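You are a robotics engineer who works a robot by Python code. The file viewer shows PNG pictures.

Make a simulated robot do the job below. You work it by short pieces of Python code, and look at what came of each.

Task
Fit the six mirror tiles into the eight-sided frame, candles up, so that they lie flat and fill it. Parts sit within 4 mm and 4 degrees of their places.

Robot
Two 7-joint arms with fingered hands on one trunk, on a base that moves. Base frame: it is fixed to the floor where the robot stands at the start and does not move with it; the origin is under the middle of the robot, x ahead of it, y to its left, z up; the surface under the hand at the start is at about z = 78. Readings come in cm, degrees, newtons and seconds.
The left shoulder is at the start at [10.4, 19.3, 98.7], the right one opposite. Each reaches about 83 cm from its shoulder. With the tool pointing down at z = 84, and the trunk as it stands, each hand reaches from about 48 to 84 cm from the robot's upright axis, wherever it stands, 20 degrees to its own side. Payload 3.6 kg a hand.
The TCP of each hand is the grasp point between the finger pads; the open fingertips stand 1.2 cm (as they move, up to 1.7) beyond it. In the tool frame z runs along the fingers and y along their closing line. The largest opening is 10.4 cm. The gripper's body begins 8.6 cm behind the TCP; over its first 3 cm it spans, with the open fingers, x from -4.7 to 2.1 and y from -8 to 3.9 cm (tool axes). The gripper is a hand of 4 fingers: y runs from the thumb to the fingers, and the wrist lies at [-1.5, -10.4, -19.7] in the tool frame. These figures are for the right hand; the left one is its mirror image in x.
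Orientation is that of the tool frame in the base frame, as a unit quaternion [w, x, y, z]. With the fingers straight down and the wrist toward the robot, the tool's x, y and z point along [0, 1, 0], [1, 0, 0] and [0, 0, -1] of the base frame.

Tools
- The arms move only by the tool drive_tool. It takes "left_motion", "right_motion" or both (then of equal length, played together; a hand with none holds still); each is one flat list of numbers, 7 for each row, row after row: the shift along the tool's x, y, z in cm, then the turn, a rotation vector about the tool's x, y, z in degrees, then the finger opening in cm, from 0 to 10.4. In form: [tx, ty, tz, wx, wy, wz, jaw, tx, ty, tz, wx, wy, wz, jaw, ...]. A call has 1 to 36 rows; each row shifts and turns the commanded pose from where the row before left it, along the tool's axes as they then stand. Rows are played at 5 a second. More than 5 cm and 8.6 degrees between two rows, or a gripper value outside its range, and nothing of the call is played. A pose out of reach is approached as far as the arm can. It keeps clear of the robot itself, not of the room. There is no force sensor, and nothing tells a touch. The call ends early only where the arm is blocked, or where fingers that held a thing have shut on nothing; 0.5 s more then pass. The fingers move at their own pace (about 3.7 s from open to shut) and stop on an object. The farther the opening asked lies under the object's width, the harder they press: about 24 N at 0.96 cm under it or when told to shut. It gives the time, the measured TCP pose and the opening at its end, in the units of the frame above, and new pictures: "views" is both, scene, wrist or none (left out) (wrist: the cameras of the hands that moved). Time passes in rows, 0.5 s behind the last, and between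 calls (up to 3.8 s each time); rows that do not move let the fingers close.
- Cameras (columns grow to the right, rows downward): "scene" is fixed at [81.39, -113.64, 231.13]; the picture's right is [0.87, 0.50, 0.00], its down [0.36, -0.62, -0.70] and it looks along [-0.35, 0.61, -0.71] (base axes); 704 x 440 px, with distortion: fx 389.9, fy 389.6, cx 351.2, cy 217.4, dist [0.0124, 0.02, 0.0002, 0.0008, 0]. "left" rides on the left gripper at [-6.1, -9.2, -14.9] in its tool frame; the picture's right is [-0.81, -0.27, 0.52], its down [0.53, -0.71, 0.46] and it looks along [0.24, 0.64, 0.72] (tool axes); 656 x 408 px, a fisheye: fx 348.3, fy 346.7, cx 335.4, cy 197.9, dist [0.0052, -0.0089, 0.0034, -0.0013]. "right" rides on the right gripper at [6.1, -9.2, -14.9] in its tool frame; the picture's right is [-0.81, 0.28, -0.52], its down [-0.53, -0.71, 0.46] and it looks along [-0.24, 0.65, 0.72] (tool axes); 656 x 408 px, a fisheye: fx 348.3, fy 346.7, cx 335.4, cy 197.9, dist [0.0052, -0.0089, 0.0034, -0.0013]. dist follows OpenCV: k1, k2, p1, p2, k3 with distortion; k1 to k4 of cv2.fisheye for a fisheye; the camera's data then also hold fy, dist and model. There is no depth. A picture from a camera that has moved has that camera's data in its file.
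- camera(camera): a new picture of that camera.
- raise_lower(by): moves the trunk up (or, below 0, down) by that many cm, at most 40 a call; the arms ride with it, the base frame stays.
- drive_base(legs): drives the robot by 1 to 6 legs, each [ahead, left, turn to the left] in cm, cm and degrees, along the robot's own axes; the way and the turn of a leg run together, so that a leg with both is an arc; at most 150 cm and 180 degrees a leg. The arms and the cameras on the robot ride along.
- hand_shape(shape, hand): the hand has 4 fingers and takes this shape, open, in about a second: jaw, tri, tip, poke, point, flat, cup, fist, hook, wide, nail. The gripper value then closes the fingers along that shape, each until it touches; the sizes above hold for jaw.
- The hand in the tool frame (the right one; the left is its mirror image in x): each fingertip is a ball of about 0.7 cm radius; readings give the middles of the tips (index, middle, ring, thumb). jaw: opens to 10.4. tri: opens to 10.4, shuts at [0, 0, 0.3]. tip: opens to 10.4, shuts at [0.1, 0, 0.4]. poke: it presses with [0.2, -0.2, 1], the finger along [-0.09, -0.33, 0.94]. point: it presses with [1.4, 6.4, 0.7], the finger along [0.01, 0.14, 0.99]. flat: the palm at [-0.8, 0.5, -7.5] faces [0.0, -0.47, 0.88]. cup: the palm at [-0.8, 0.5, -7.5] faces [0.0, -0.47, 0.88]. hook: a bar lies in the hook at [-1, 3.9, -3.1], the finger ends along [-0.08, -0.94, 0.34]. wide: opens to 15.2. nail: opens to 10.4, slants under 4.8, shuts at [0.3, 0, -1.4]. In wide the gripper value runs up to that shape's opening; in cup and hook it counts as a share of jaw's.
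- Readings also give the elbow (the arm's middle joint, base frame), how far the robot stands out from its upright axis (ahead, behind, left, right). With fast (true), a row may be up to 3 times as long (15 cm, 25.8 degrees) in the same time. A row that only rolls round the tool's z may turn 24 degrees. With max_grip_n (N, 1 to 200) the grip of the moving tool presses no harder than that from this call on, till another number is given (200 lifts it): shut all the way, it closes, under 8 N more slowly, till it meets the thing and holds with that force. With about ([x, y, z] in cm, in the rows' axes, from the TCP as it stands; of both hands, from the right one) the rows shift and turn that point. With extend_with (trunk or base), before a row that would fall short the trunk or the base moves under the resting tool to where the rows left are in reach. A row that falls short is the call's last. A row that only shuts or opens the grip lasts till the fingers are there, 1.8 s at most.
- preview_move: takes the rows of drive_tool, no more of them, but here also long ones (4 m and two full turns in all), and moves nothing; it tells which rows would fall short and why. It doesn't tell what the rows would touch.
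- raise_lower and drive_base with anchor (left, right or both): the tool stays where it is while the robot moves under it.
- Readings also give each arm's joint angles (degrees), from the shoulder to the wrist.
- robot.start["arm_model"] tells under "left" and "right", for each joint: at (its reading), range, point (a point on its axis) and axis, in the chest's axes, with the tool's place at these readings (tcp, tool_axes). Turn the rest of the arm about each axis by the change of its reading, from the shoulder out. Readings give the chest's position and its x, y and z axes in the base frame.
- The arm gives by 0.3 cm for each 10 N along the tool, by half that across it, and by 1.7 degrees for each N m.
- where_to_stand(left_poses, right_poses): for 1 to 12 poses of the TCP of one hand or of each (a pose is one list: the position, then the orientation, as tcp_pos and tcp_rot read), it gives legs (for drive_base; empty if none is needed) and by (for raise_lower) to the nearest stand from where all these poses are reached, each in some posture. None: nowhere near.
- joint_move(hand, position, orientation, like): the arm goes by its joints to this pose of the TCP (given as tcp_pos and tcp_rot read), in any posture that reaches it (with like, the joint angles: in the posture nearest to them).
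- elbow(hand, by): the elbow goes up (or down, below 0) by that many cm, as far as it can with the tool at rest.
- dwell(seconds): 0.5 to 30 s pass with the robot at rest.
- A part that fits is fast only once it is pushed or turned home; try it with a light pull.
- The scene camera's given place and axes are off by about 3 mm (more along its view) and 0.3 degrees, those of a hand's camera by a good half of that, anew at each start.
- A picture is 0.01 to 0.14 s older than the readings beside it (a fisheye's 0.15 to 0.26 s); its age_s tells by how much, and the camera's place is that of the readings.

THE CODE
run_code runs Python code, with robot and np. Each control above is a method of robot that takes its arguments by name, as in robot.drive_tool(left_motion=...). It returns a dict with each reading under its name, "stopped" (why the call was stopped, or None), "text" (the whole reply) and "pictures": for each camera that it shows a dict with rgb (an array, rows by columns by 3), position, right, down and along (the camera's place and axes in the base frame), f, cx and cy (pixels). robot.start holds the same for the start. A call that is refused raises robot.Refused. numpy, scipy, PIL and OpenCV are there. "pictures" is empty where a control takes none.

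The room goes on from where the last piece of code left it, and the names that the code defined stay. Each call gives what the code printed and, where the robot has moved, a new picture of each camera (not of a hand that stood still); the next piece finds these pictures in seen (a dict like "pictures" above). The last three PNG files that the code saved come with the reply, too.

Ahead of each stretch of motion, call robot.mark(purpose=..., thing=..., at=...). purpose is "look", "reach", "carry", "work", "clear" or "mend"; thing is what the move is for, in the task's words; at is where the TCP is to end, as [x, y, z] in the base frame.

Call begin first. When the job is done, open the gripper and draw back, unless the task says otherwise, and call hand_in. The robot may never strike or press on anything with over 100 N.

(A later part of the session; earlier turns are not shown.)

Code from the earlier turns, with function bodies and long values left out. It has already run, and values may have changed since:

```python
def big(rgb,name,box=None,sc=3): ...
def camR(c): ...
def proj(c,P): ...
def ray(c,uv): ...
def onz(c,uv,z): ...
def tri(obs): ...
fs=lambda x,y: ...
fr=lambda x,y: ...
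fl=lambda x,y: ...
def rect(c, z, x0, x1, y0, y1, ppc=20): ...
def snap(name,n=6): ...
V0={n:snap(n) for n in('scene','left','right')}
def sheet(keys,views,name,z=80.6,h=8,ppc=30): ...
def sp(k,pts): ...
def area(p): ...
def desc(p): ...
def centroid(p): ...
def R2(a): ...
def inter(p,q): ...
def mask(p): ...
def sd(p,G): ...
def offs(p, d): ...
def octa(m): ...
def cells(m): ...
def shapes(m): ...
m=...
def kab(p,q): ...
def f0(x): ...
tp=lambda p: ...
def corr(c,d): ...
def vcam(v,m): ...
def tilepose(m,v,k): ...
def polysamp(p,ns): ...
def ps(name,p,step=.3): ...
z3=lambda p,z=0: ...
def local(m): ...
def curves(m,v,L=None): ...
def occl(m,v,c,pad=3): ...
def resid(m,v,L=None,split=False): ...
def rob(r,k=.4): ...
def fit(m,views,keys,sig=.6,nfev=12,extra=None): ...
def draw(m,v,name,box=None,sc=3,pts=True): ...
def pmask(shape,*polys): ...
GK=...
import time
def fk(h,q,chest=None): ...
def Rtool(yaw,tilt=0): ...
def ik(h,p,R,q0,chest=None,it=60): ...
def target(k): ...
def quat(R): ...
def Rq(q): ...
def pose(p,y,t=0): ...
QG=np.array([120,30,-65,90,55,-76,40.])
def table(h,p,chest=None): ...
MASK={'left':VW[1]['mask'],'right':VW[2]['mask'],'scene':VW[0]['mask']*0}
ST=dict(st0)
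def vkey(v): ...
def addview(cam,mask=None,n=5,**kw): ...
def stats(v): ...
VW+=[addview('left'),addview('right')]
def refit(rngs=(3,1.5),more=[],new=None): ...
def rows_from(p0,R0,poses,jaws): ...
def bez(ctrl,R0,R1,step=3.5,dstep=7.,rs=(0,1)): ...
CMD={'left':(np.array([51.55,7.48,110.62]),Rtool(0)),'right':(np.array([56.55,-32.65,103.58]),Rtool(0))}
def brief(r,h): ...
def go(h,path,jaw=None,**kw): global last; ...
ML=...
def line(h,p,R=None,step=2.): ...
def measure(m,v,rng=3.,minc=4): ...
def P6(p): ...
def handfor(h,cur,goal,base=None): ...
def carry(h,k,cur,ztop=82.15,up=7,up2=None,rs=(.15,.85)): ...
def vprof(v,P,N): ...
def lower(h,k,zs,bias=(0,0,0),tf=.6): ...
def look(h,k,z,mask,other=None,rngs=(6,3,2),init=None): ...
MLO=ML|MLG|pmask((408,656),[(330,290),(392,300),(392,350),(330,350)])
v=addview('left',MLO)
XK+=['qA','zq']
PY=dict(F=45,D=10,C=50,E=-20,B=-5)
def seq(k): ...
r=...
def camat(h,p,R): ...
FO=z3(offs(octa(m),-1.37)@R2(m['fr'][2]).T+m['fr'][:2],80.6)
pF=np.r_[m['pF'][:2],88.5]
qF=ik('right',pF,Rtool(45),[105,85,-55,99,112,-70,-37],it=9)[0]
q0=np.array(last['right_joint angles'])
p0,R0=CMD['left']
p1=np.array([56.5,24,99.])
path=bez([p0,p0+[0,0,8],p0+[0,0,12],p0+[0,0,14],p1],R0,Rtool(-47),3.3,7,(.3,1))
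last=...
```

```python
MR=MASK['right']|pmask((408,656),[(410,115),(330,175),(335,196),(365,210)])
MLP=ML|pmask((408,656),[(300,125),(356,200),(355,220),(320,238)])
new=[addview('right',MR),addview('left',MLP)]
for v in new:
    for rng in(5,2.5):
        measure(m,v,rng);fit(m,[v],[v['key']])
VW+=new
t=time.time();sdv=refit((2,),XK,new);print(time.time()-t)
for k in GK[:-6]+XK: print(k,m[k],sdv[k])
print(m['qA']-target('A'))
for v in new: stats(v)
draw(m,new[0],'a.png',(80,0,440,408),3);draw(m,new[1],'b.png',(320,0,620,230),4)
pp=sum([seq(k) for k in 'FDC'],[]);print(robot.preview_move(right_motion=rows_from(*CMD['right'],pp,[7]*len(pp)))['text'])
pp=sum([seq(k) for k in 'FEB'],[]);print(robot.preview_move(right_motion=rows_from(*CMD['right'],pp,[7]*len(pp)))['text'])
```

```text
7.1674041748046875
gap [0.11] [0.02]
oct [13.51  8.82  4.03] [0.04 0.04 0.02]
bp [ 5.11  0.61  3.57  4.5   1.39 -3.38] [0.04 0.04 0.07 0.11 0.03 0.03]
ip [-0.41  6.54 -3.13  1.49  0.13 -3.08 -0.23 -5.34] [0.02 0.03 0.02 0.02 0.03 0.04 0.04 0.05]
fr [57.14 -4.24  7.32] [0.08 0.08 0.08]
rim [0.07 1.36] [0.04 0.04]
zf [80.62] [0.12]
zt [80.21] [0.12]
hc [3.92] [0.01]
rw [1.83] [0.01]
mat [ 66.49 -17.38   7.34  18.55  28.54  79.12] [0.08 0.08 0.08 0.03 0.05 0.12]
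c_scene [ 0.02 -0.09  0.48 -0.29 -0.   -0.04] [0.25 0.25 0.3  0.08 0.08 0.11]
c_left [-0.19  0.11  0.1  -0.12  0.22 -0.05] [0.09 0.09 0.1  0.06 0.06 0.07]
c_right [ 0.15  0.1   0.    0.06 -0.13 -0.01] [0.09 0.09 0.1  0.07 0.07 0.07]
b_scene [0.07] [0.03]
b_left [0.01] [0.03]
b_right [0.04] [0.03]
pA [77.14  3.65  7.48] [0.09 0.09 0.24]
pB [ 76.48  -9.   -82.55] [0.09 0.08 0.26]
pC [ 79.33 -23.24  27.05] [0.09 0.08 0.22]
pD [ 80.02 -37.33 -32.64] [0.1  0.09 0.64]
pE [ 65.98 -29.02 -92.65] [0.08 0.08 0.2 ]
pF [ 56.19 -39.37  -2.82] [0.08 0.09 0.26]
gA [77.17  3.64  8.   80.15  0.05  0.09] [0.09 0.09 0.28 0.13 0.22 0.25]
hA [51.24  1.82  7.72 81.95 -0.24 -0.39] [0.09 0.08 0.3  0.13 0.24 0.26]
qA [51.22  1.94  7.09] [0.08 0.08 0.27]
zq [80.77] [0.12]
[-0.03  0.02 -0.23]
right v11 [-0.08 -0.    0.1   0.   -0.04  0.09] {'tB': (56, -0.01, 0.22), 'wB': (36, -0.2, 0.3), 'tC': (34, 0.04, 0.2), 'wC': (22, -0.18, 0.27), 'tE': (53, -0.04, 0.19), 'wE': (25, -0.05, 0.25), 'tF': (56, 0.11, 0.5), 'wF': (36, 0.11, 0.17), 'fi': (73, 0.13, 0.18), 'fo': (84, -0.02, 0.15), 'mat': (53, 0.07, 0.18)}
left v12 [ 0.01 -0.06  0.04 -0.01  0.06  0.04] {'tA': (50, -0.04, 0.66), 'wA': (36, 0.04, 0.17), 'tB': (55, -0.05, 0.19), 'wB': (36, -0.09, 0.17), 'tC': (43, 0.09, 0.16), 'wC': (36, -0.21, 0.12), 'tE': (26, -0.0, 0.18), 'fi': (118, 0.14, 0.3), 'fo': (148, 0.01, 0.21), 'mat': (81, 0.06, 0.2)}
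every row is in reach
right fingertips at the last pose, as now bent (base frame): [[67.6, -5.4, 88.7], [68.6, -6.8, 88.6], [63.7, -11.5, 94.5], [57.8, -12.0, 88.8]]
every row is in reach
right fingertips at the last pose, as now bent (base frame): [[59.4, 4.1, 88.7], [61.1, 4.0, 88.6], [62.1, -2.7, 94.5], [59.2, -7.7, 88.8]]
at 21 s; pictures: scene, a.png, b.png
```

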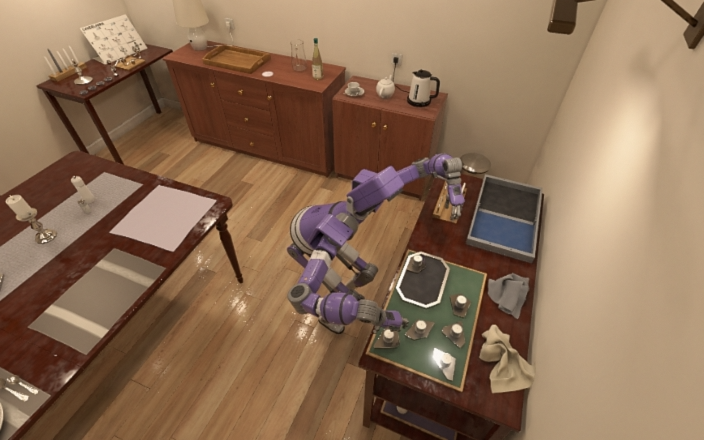

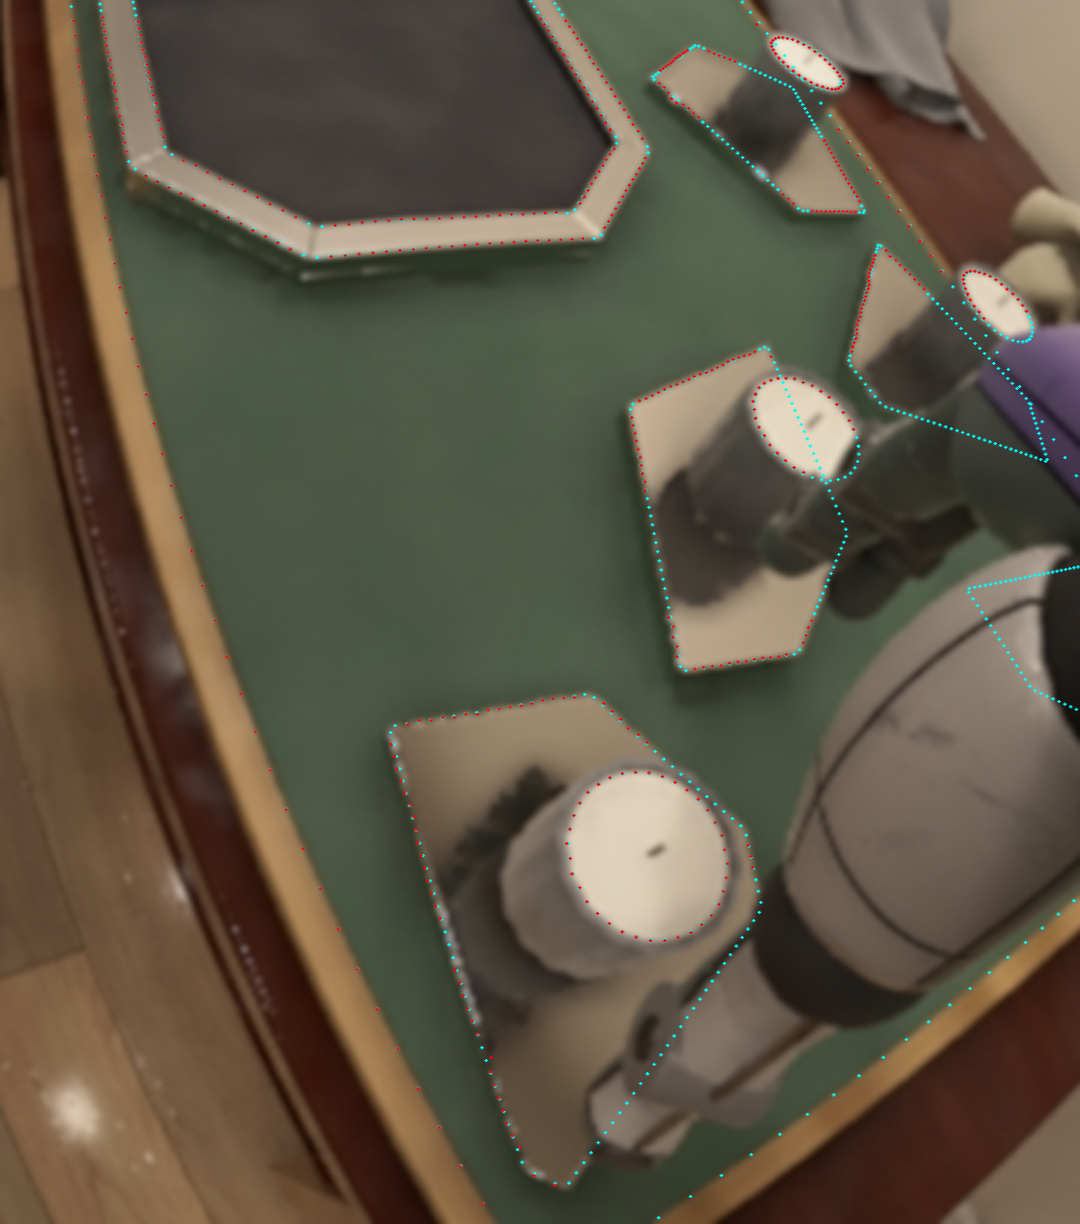

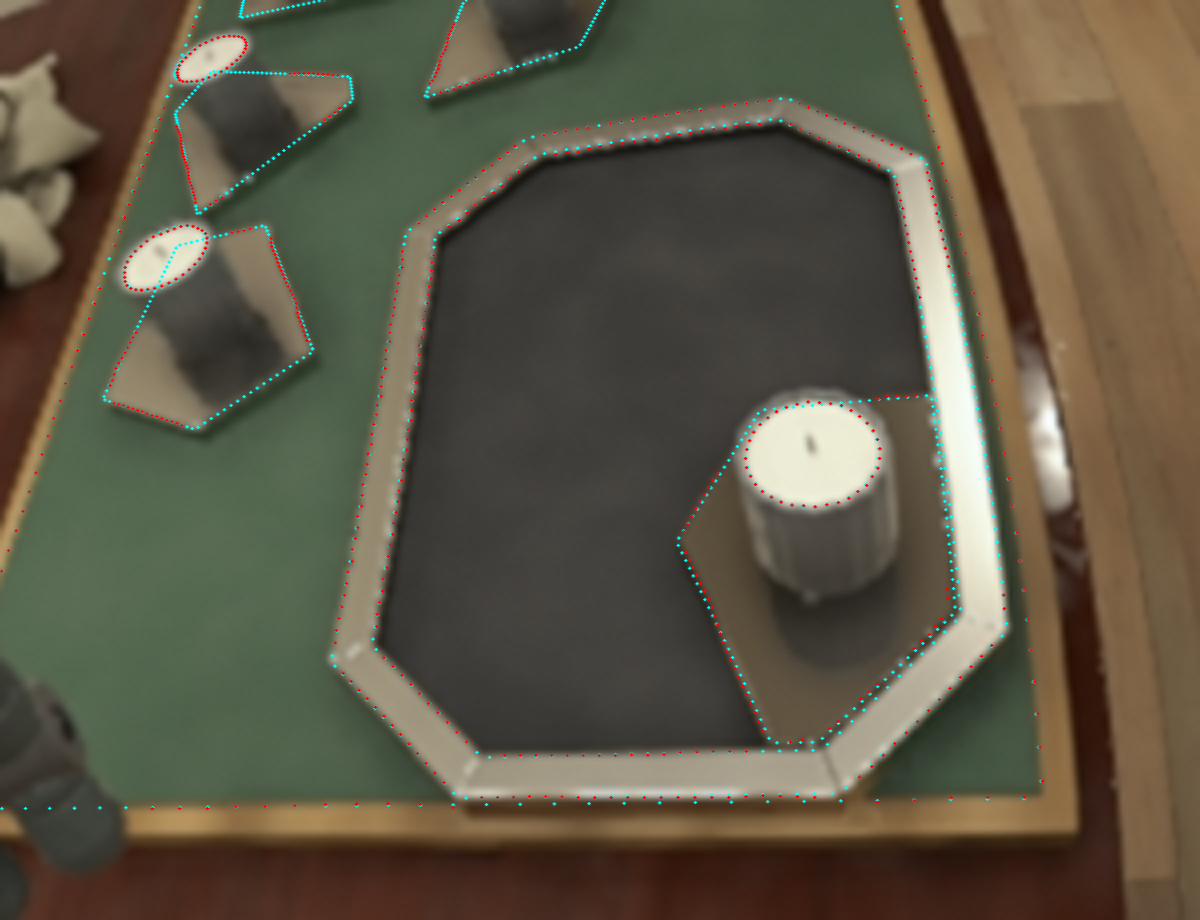

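```python
go('right',line('right',np.r_[m['pF'][:2],82.4],step=1.3),5.8)
go('right',[CMD['right']],2.5,max_grip_n=15);
```

```text
t 22.7 stopped None | pos [56.24, -39.4, 82.4] cmd [ 56.19 -39.37  82.4 ] rot err [-0.21  0.09 -0.03] w 5.76
  tips [[0.9, 3.58, 0.48], [-0.97, 3.51, 0.52], [-2.57, -0.71, -5.52], [-0.03, -3.72, 0.3]] q [96.6, 87.9, -50.8, 99.4, 111.3, -66.9, -37.0] elbow [21.33, -50.31, 98.5] chest [15.76, -0.0, 99.94]
t 24.0 stopped None | pos [56.26, -39.22, 82.26] cmd [ 56.19 -39.37  82.4 ] rot err [-0.26 -0.02 -0.03] w 3.34
  tips [[1.01, 2.37, 0.41], [-0.86, 2.4, 0.41], [-2.49, -0.77, -5.95], [0.09, -2.6, 0.29]] q [96.7, 87.9, -50.8, 99.4, 111.2, -66.8, -36.9] elbow [21.33, -50.31, 98.5] chest [15.77, -0.0, 99.93]
at 24 s; pictures: scene, right
```

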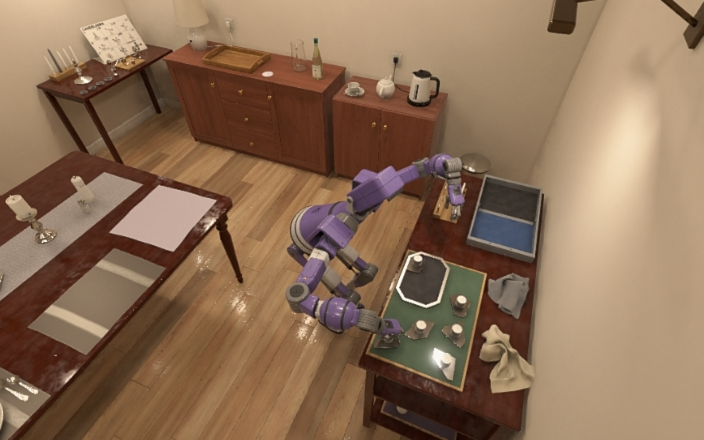

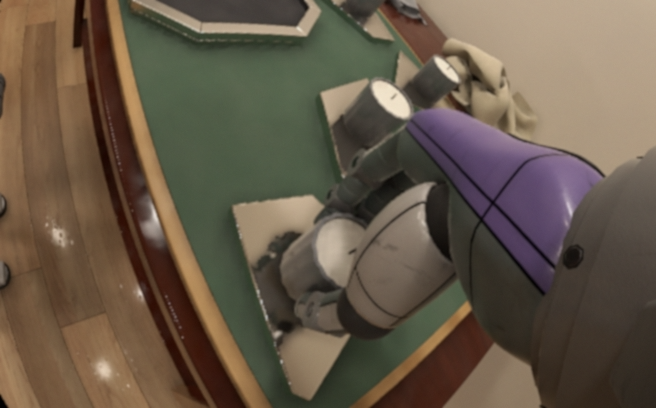

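```python
MRG=pmask((408,656),[(656,100),(410,105),(400,122),(352,150),(322,192),(312,222),(340,219),(362,228),(338,285),(295,292),(290,325),(345,342),(385,345),(460,285),(540,380),(656,408)])
def gripped(k):
    vs=look('right',k,0,MRG,rngs=(8,4,2),init=np.r_[m['p'+k],m['zt'],0,0]);print('moved by grip',m[ST[k]]-np.r_[m['p'+k],m['zt'],0,0])
    VW.extend(vs);XK.append(ST[k]);draw(m,vs[0],'g.png',(80,0,480,408),2)
    d=m[ST[k]]-np.r_[m['p'+k],m['zt'],0,0];assert np.abs(d[[0,1,3]]).max()<.5 and np.abs(d[[2,4,5]]).max()<4
    return np.r_[m[ST[k]][:4],0,0]
cur=gripped('F')
path=carry('right','F',cur,82.4,up=6)
robot.mark(purpose='carry',thing='mirror tile into the near-right place of the frame',at=[float(a) for a in path[-1][0]-[0,0,1.6]])
go('right',path);
```

```text
hF4 [ 56.19 -39.35  -2.59  80.17  -0.16   0.47] sd [0.03 0.02 0.26 0.04 0.19 0.32] err [  3.69 -30.8   -9.91]
right v13 [-0.06  0.04  0.08 -0.01 -0.05 -0.06] {'tB': (30, 0.1, 0.14), 'tC': (32, 0.05, 0.23), 'wC': (36, -0.4, 0.24), 'tE': (31, -0.01, 0.1), 'wE': (29, -0.3, 0.24), 'tF': (56, 0.02, 0.47), 'wF': (12, 0.01, 0.25), 'fi': (35, 0.18, 0.26), 'fo': (45, 0.0, 0.19), 'mat': (56, 0.08, 0.23)}
moved by grip [-0.    0.02  0.22 -0.03 -0.16  0.47]
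t 27.7 stopped None | pos [52.52, -8.54, 84.68] cmd [52.51 -8.57 84.63] rot err [ 0.36  0.01 -0.19] w 3.28
  tips [[1.01, 2.37, 0.41], [-0.77, 2.38, 0.43], [-2.52, -0.42, -6.49], [0.09, -2.6, 0.29]] q [111.0, 53.8, -57.0, 129.7, 82.3, -75.3, 18.3] elbow [37.16, -43.14, 94.05] chest [15.78, -0.01, 99.89]
at 28 s; pictures: scene, right, g.png
```

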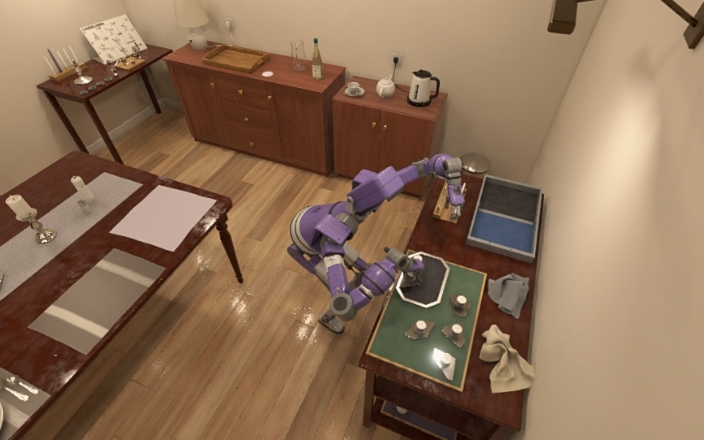

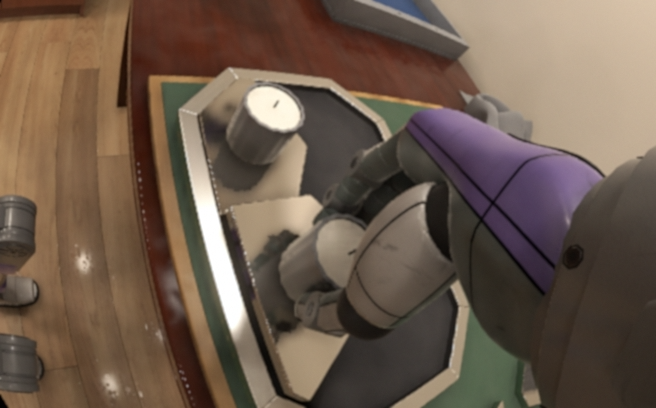

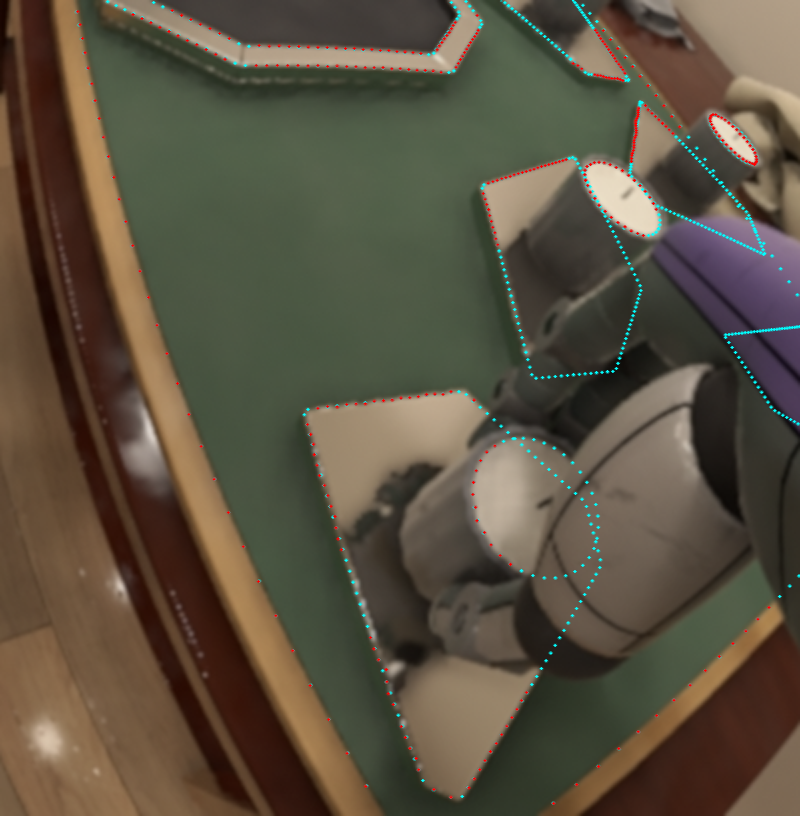

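```python
def transfer(vg,v,k):
    cg,c=vcam(vg,m),vcam(v,m);R,t=P6(m[vg['st'][k]]);D=camR(c).T@camR(cg);R=D@R;t=c['position']+D@(t-cg['position'])
    n=R[:,2];return np.r_[t[:2],np.degrees(np.arctan2(R[1,0],R[0,0])),t[2],-np.degrees(n[1]),np.degrees(n[0])]
vgF=VW[-1]
vs=look('right','F',82.4,MRG,MLP,rngs=(4,2.5,1.5));print('rigid',transfer(vgF,vs[0],'F'))
draw(m,vs[0],'a.png',(130,50,490,408),3);draw(m,vs[1],'b.png',(380,0,600,220),5)
```

```text
hF5 [52.45 -8.53  7.4  82.54  0.53  1.48] sd [0.02 0.02 0.26 0.02 0.19 0.29] err [-0.05  0.01  0.09]
right v14 [-0.07 -0.12  0.04  0.05 -0.15  0.01] {'tA': (45, -0.2, 0.41), 'wA': (36, -0.1, 0.3), 'tC': (4, 0.96, 0.21), 'tF': (52, -0.13, 0.65), 'wF': (13, -0.02, 0.31), 'fi': (62, 0.08, 0.36), 'fo': (97, 0.07, 0.24), 'mat': (37, 0.05, 0.34)}
left v15 [ 0.05 -0.03  0.02  0.02  0.05  0.02] {'tA': (54, -0.43, 0.7), 'wA': (36, 0.07, 0.13), 'tB': (54, -0.03, 0.15), 'wB': (36, -0.02, 0.15), 'tC': (44, 0.05, 0.23), 'wC': (36, -0.15, 0.1), 'tE': (26, -0.22, 0.14), 'tF': (33, 0.24, 0.5), 'wF': (25, -0.38, 0.4), 'fi': (83, 0.13, 0.22), 'fo': (158, 0.04, 0.3), 'mat': (82, 0.09, 0.18)}
rigid [52.5  -8.54  7.19 82.59  0.29  0.58]
at 28 s; pictures: a.png, b.png
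```

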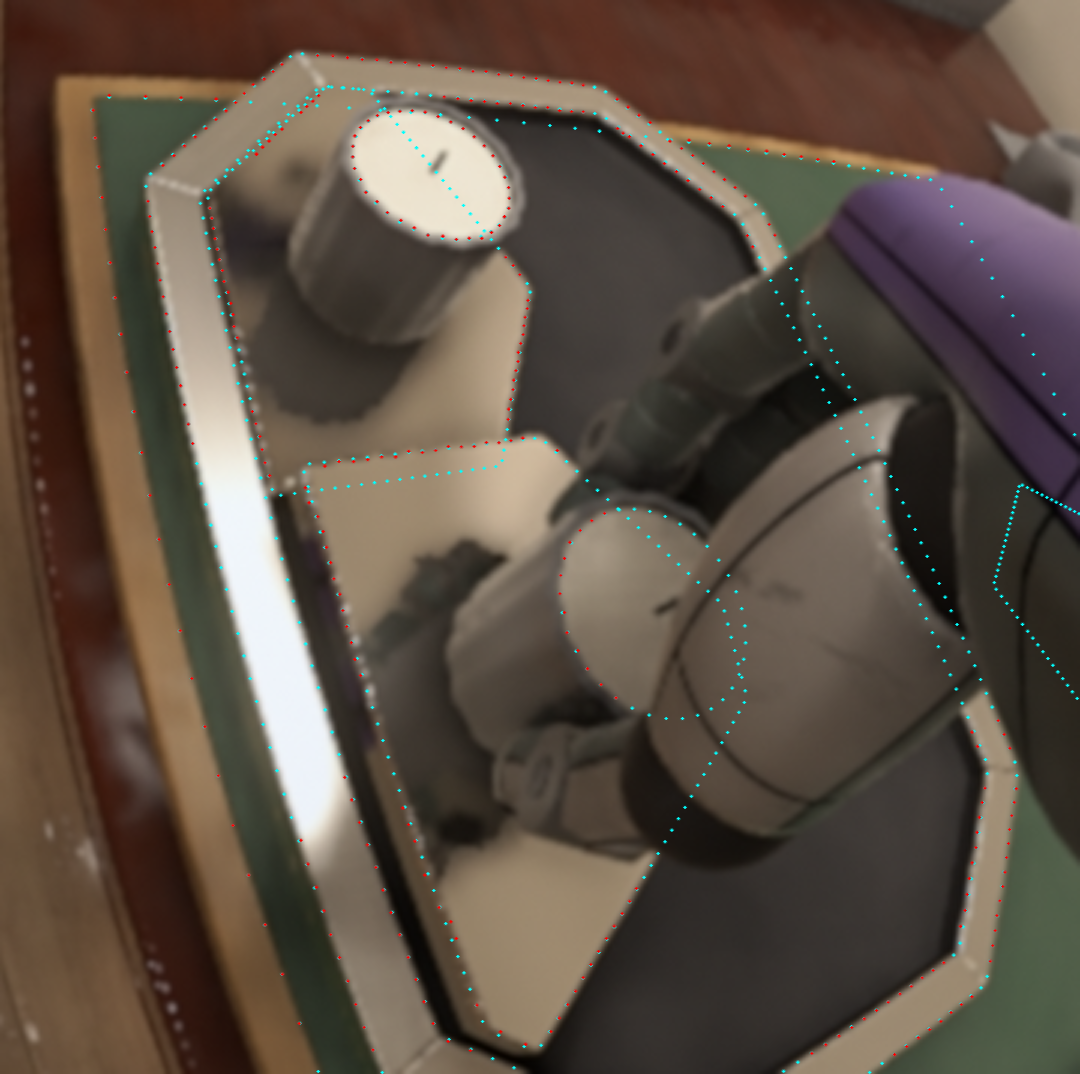

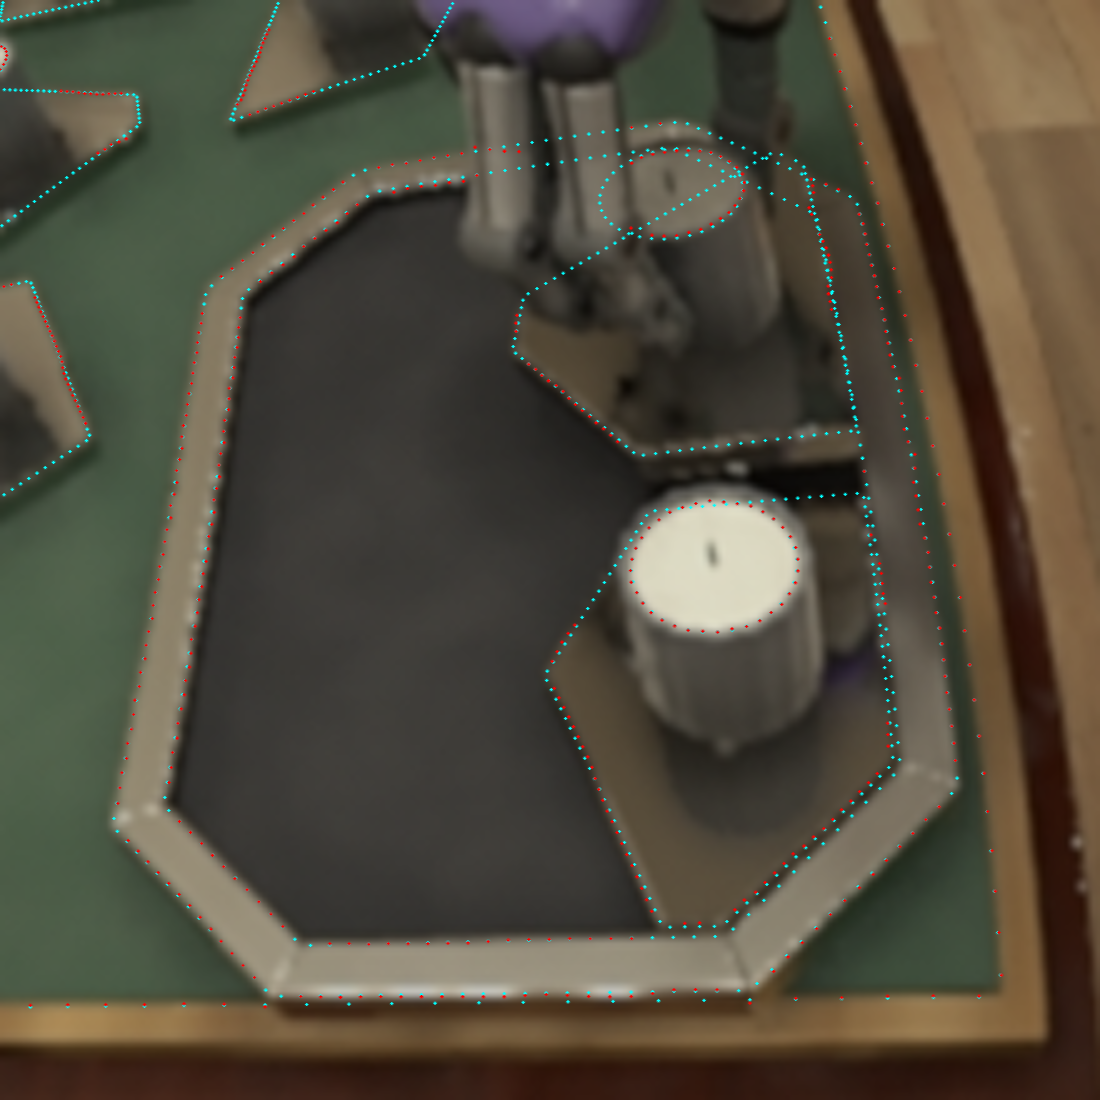

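```python
m[ST['F']]=(m[ST['F']]+transfer(vgF,vs[0],'F'))/2
VW.append(vs[0]);XK.append(ST['F'])
lower('right','F',[82.15,81.8,81.5,81.25],tf=.5);
```

```text
t 28.9 stopped None | pos [52.47, -8.64, 83.39] cmd [52.51 -8.57 83.31] rot err [ 0.03  0.33 -0.1 ] w 3.33
  tips [[0.77, 2.26, 0.45], [-0.94, 2.36, 0.49], [-2.52, -0.42, -6.49], [0.07, -2.6, 0.3]] q [109.3, 54.1, -57.9, 130.2, 80.1, -74.3, 17.9] elbow [36.97, -43.11, 93.64] chest [15.79, -0.0, 99.89]
at 29 s; pictures: scene, right
```

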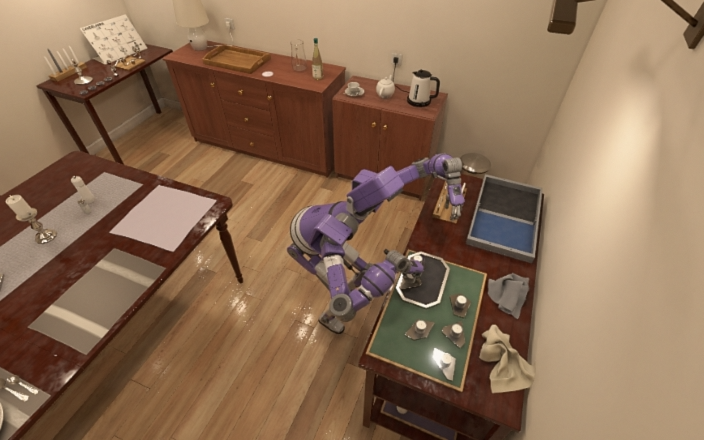

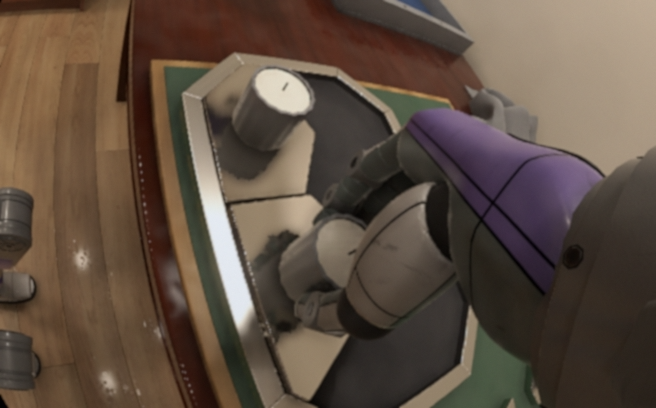

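```python
vs=look('right','F',81.3,MRG,MLP,rngs=(4,2.5,1.5));print('rigid',transfer(vgF,vs[0],'F'),target('F'))
draw(m,vs[0],'a.png',(130,40,490,408),3);draw(m,vs[1],'b.png',(380,0,600,220),4)
```

```text
hF6 [52.51 -8.69  7.49 81.16  0.24  1.02] sd [0.02 0.02 0.23 0.02 0.18 0.26] err [ 0.01 -0.15  0.17]
right v16 [ 0.06  0.08  0.09  0.03 -0.09 -0.01] {'tA': (45, -0.43, 0.51), 'wA': (36, -0.02, 0.36), 'tC': (5, 0.73, 0.16), 'tE': (2, 0.08, 0.26), 'tF': (56, -0.21, 0.62), 'wF': (13, 0.01, 0.34), 'fi': (52, 0.11, 0.38), 'fo': (93, 0.05, 0.24), 'mat': (43, -0.04, 0.35)}
left v17 [ 0.06 -0.06 -0.01  0.02  0.02  0.06] {'tA': (53, -0.12, 0.62), 'wA': (27, 0.07, 0.15), 'tB': (54, -0.04, 0.16), 'wB': (36, -0.11, 0.14), 'tC': (44, 0.01, 0.21), 'wC': (36, -0.16, 0.13), 'tE': (26, -0.05, 0.33), 'tF': (38, -0.06, 0.44), 'wF': (24, 0.04, 0.36), 'fi': (89, 0.18, 0.38), 'fo': (167, 0.02, 0.3), 'mat': (80, 0.09, 0.18)}
rigid [52.55 -8.7   7.23 81.19 -0.13  0.36] [52.5  -8.55  7.32]
at 29 s; pictures: a.png, b.png
```

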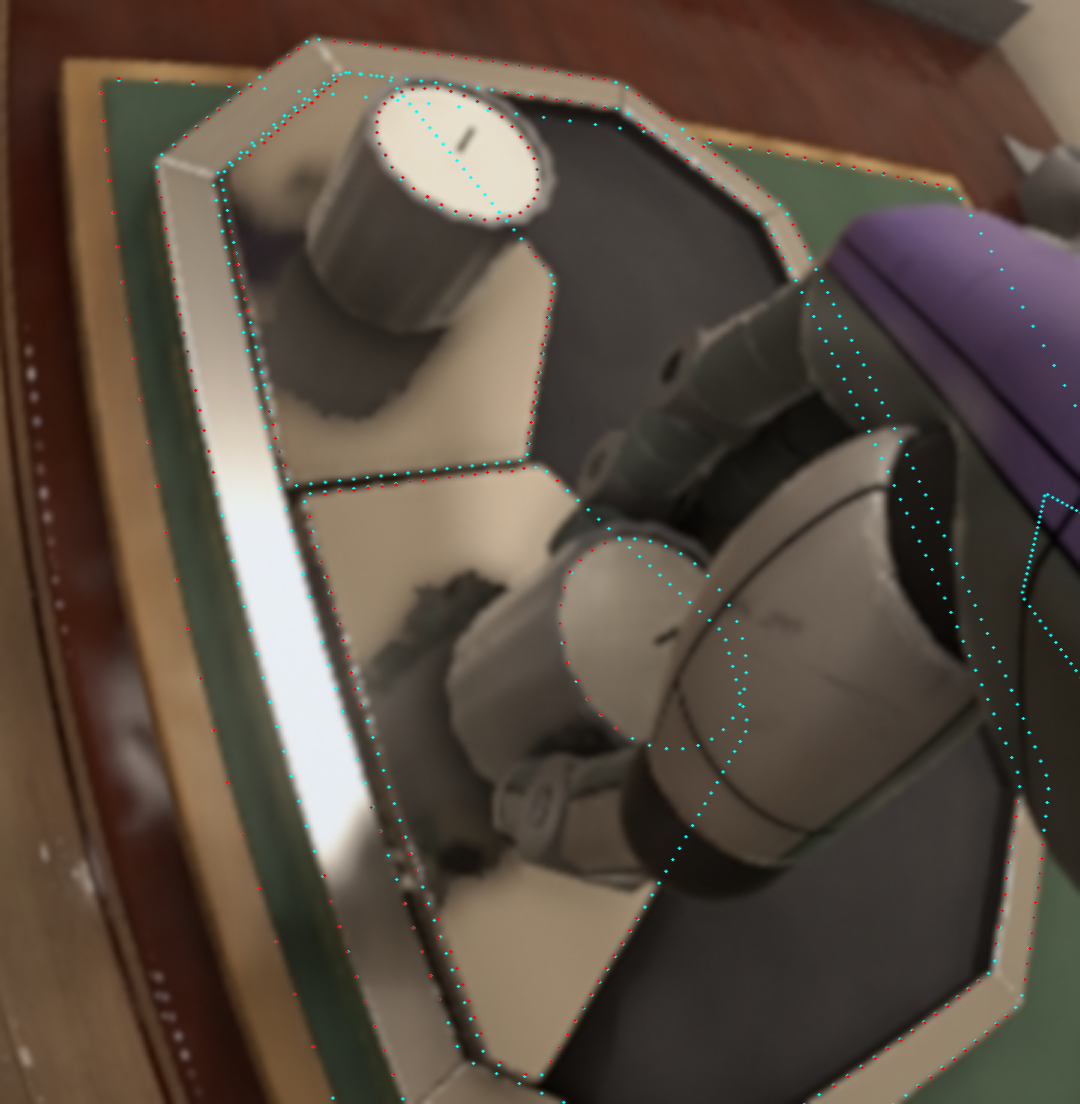

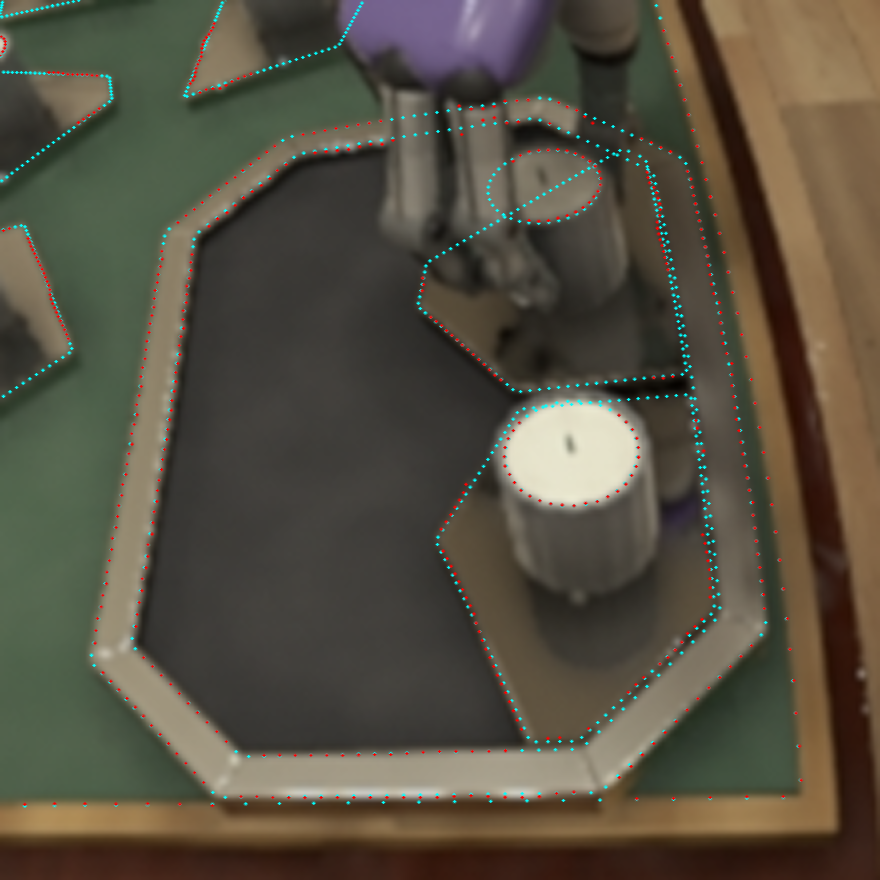

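```python
m[ST['F']]=(m[ST['F']]+transfer(vgF,vs[0],'F'))/2
lower('right','F',[80.95,80.77],bias=(-.03,.04,0),tf=0);
```

```text
t 29.5 stopped None | pos [52.56, -8.41, 82.99] cmd [52.45 -8.38 82.91] rot err [-0.08  0.37 -0.06] w 3.36
  tips [[0.77, 2.26, 0.45], [-0.94, 2.36, 0.49], [-2.52, -0.42, -6.49], [0.07, -2.6, 0.3]] q [108.8, 53.7, -58.3, 130.4, 79.2, -74.1, 18.4] elbow [37.35, -42.98, 93.25] chest [15.78, -0.0, 99.89]
at 30 s; pictures: scene, right
```

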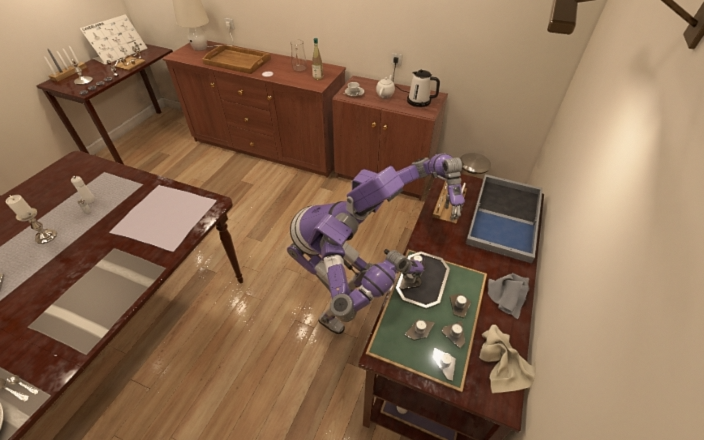

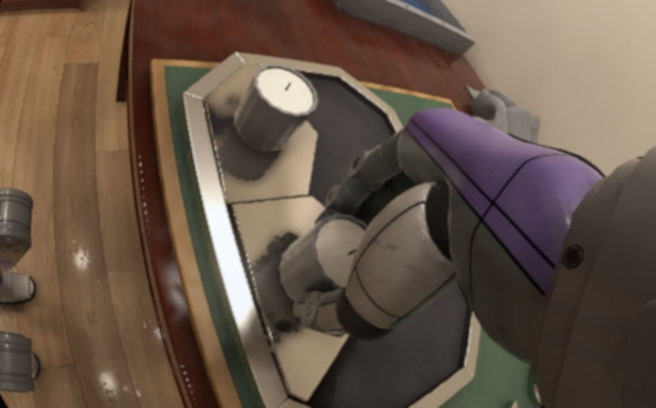

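```python
def check(k,z,vg,pics=True):
    vs=look('right',k,z,MRG,MLP,rngs=(4,2.5,1.5));tr=transfer(vg,vs[0],k);print('rigid',tr,'err',tr[:3]-target(k))
    if pics: draw(m,vs[0],'a.png',(90,20,490,408),3);draw(m,vs[1],'b.png',(380,0,600,220),4)
    m[ST[k]]=(m[ST[k]]+tr)/2
    return vs
vs=check('F',80.8,vgF,False)
```

```text
hF7 [52.57 -8.47  6.03 80.84 -0.07  0.35] sd [0.02 0.02 0.22 0.02 0.19 0.24] err [ 0.07  0.08 -1.29]
right v18 [-0.02 -0.01 -0.06  0.04 -0.12 -0.07] {'tA': (49, -0.15, 0.51), 'wA': (36, 0.02, 0.33), 'tC': (3, 1.41, 0.11), 'tF': (58, -0.16, 0.64), 'wF': (13, -0.09, 0.37), 'fi': (43, 0.26, 0.49), 'fo': (88, 0.03, 0.28), 'mat': (42, -0.06, 0.33)}
left v19 [ 0.04 -0.03  0.    0.02  0.02  0.05] {'tA': (56, -0.31, 0.63), 'wA': (23, 0.15, 0.13), 'tB': (53, -0.03, 0.18), 'wB': (36, -0.09, 0.18), 'tC': (44, 0.02, 0.27), 'wC': (36, -0.19, 0.12), 'tE': (26, -0.08, 0.21), 'tF': (45, -0.36, 0.41), 'wF': (24, 0.0, 0.41), 'fi': (91, 0.15, 0.3), 'fo': (162, 0.03, 0.31), 'mat': (81, 0.06, 0.17)}
rigid [52.55 -8.45  7.27 80.89 -0.04  0.34] err [ 0.06  0.09 -0.05]
at 30 s; pictures: none, as the robot has not moved
```

```python
draw(m,vs[0],'a.png',(190,150,390,408),5);big(vs[0]['c']['rgb'],'b.png',(170,40,390,408),4);big(vs[1]['c']['rgb'],'c.png',(400,10,590,210),5)
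```

```text
at 30 s; pictures: a.png, b.png, c.png
```

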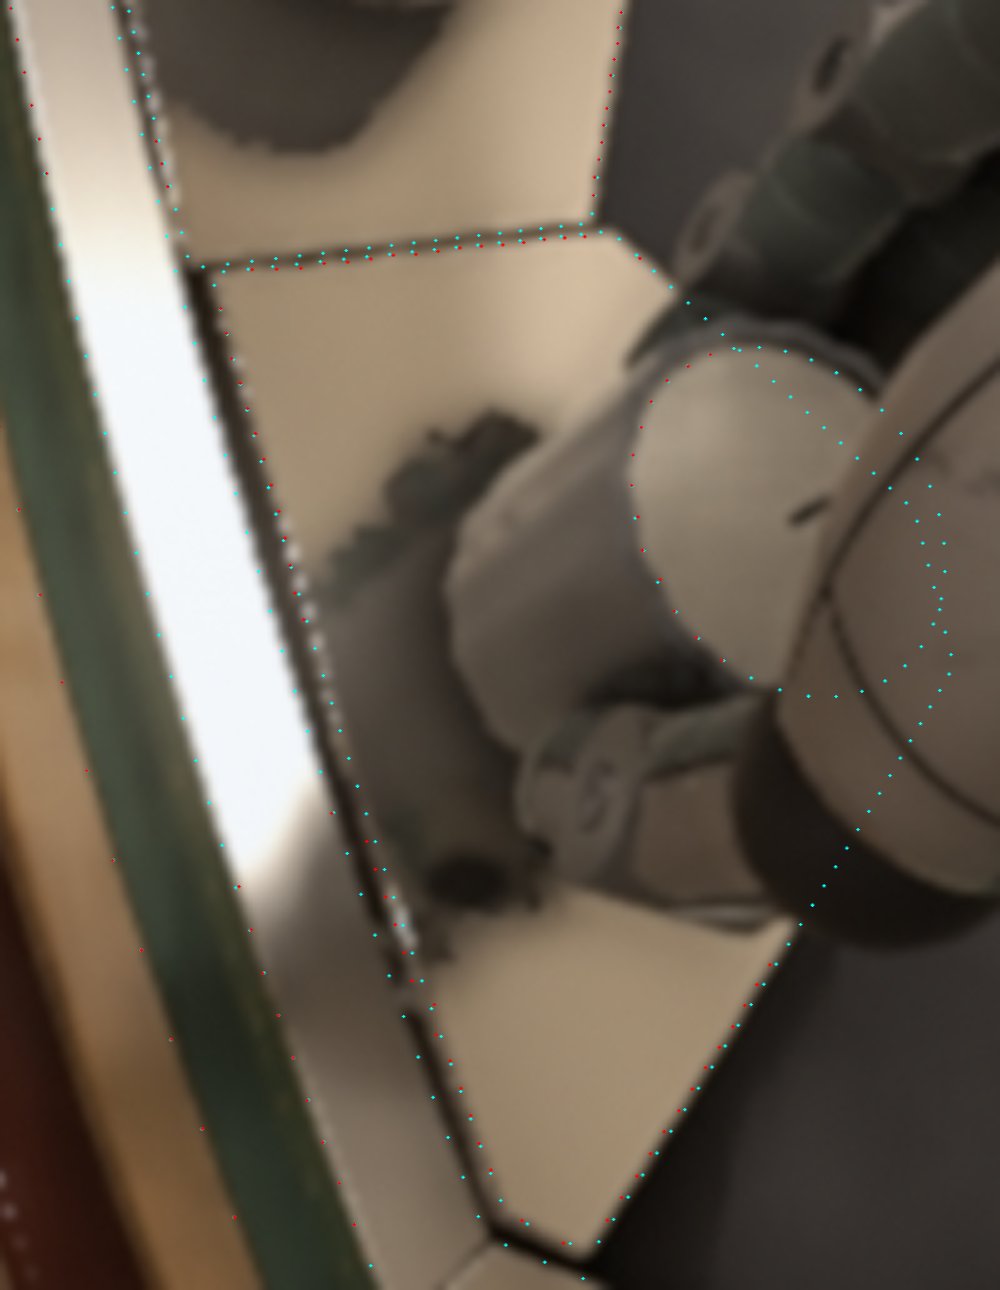

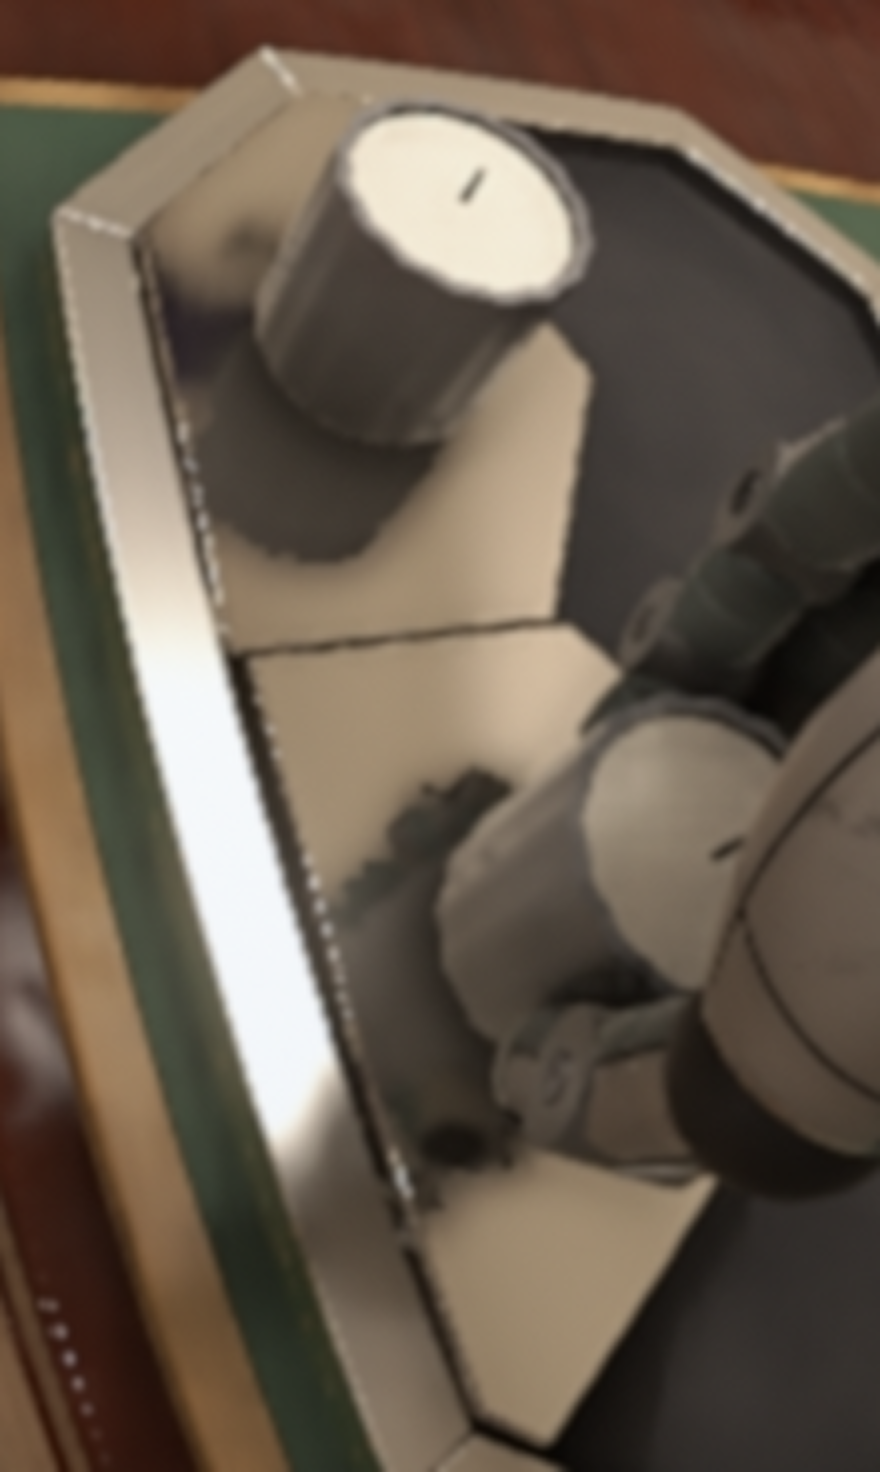

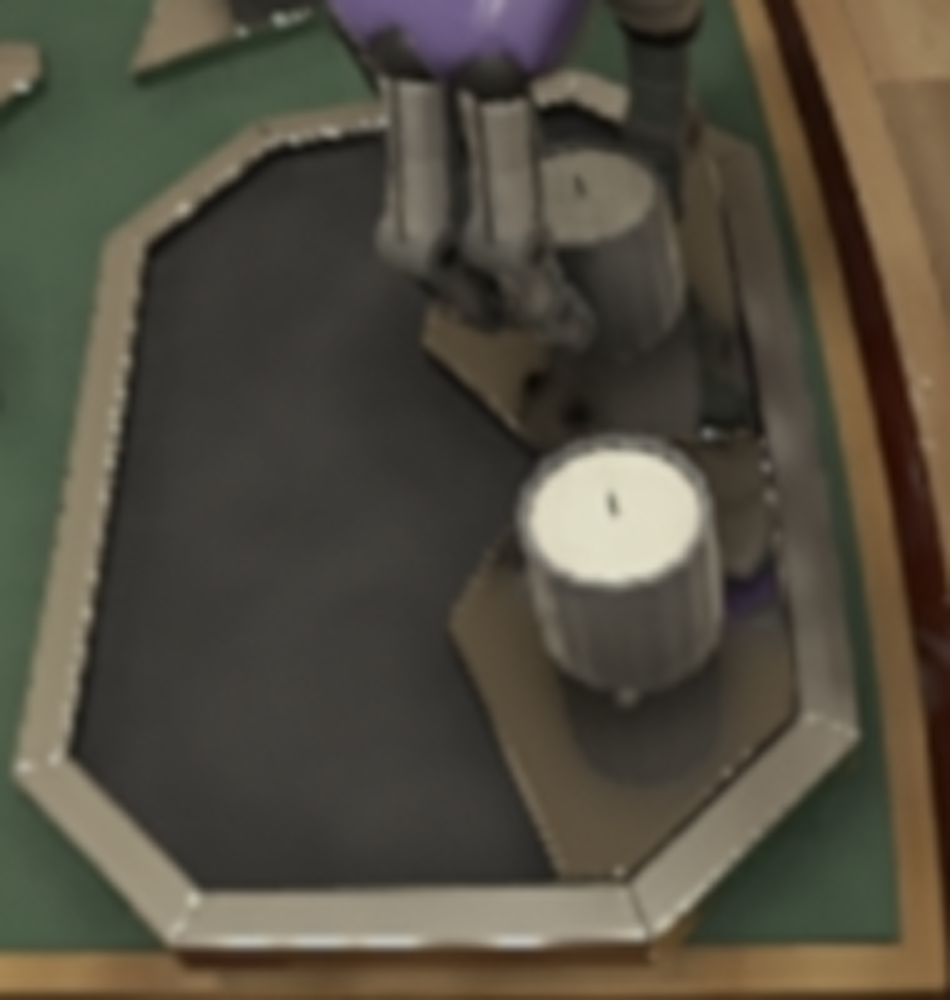

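```python
m[ST['F']]=np.array([52.57,-8.47,6.1,80.85,0,0])
lower('right','F',[80.88],bias=(-.05,.02,0),tf=0);
```

```text
t 30.2 stopped None | pos [52.41, -8.51, 83.09] cmd [52.33 -8.44 82.94] rot err [ 0.27  0.38 -0.19] w 3.26
  tips [[0.77, 2.26, 0.45], [-0.88, 2.31, 0.32], [-2.52, -0.42, -6.49], [0.07, -2.6, 0.3]] q [108.7, 54.1, -58.0, 130.2, 80.2, -73.8, 16.8] elbow [37.03, -43.06, 93.32] chest [15.78, -0.0, 99.89]
at 30 s; pictures: scene
```

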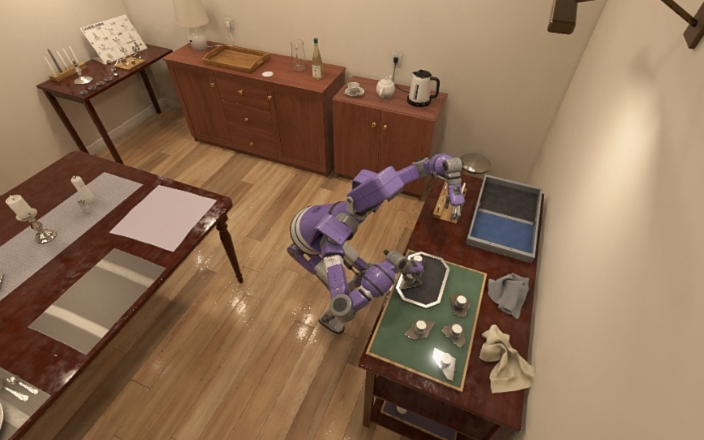

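```python
vs=check('F',80.8,vgF,False);draw(m,vs[0],'a.png',(190,150,390,408),4)
```

```text
hF8 [52.42 -8.51  6.82 80.83 -0.22  0.11] sd [0.02 0.02 0.24 0.02 0.2  0.27] err [-0.07  0.03 -0.5 ]
right v20 [-0.03 -0.05  0.04  0.09 -0.11 -0.04] {'tA': (48, -0.17, 0.49), 'wA': (36, -0.01, 0.34), 'tC': (2, 1.14, 0.06), 'tF': (54, -0.22, 0.5), 'wF': (12, -0.03, 0.3), 'fi': (40, 0.26, 0.48), 'fo': (89, 0.02, 0.28), 'mat': (41, -0.13, 0.35)}
left v21 [ 0.05 -0.04 -0.    0.02  0.03  0.05] {'tA': (58, -0.29, 0.64), 'wA': (24, 0.12, 0.14), 'tB': (54, -0.08, 0.17), 'wB': (36, -0.07, 0.15), 'tC': (44, 0.06, 0.22), 'wC': (36, -0.16, 0.13), 'tE': (26, -0.07, 0.29), 'tF': (32, -0.08, 0.75), 'wF': (24, -0.18, 0.33), 'fi': (92, 0.14, 0.28), 'fo': (162, 0.03, 0.32), 'mat': (81, 0.11, 0.18)}
rigid [52.43 -8.48  8.34 80.84 -0.    0.32] err [-0.07  0.07  1.02]
at 30 s; pictures: a.png
```

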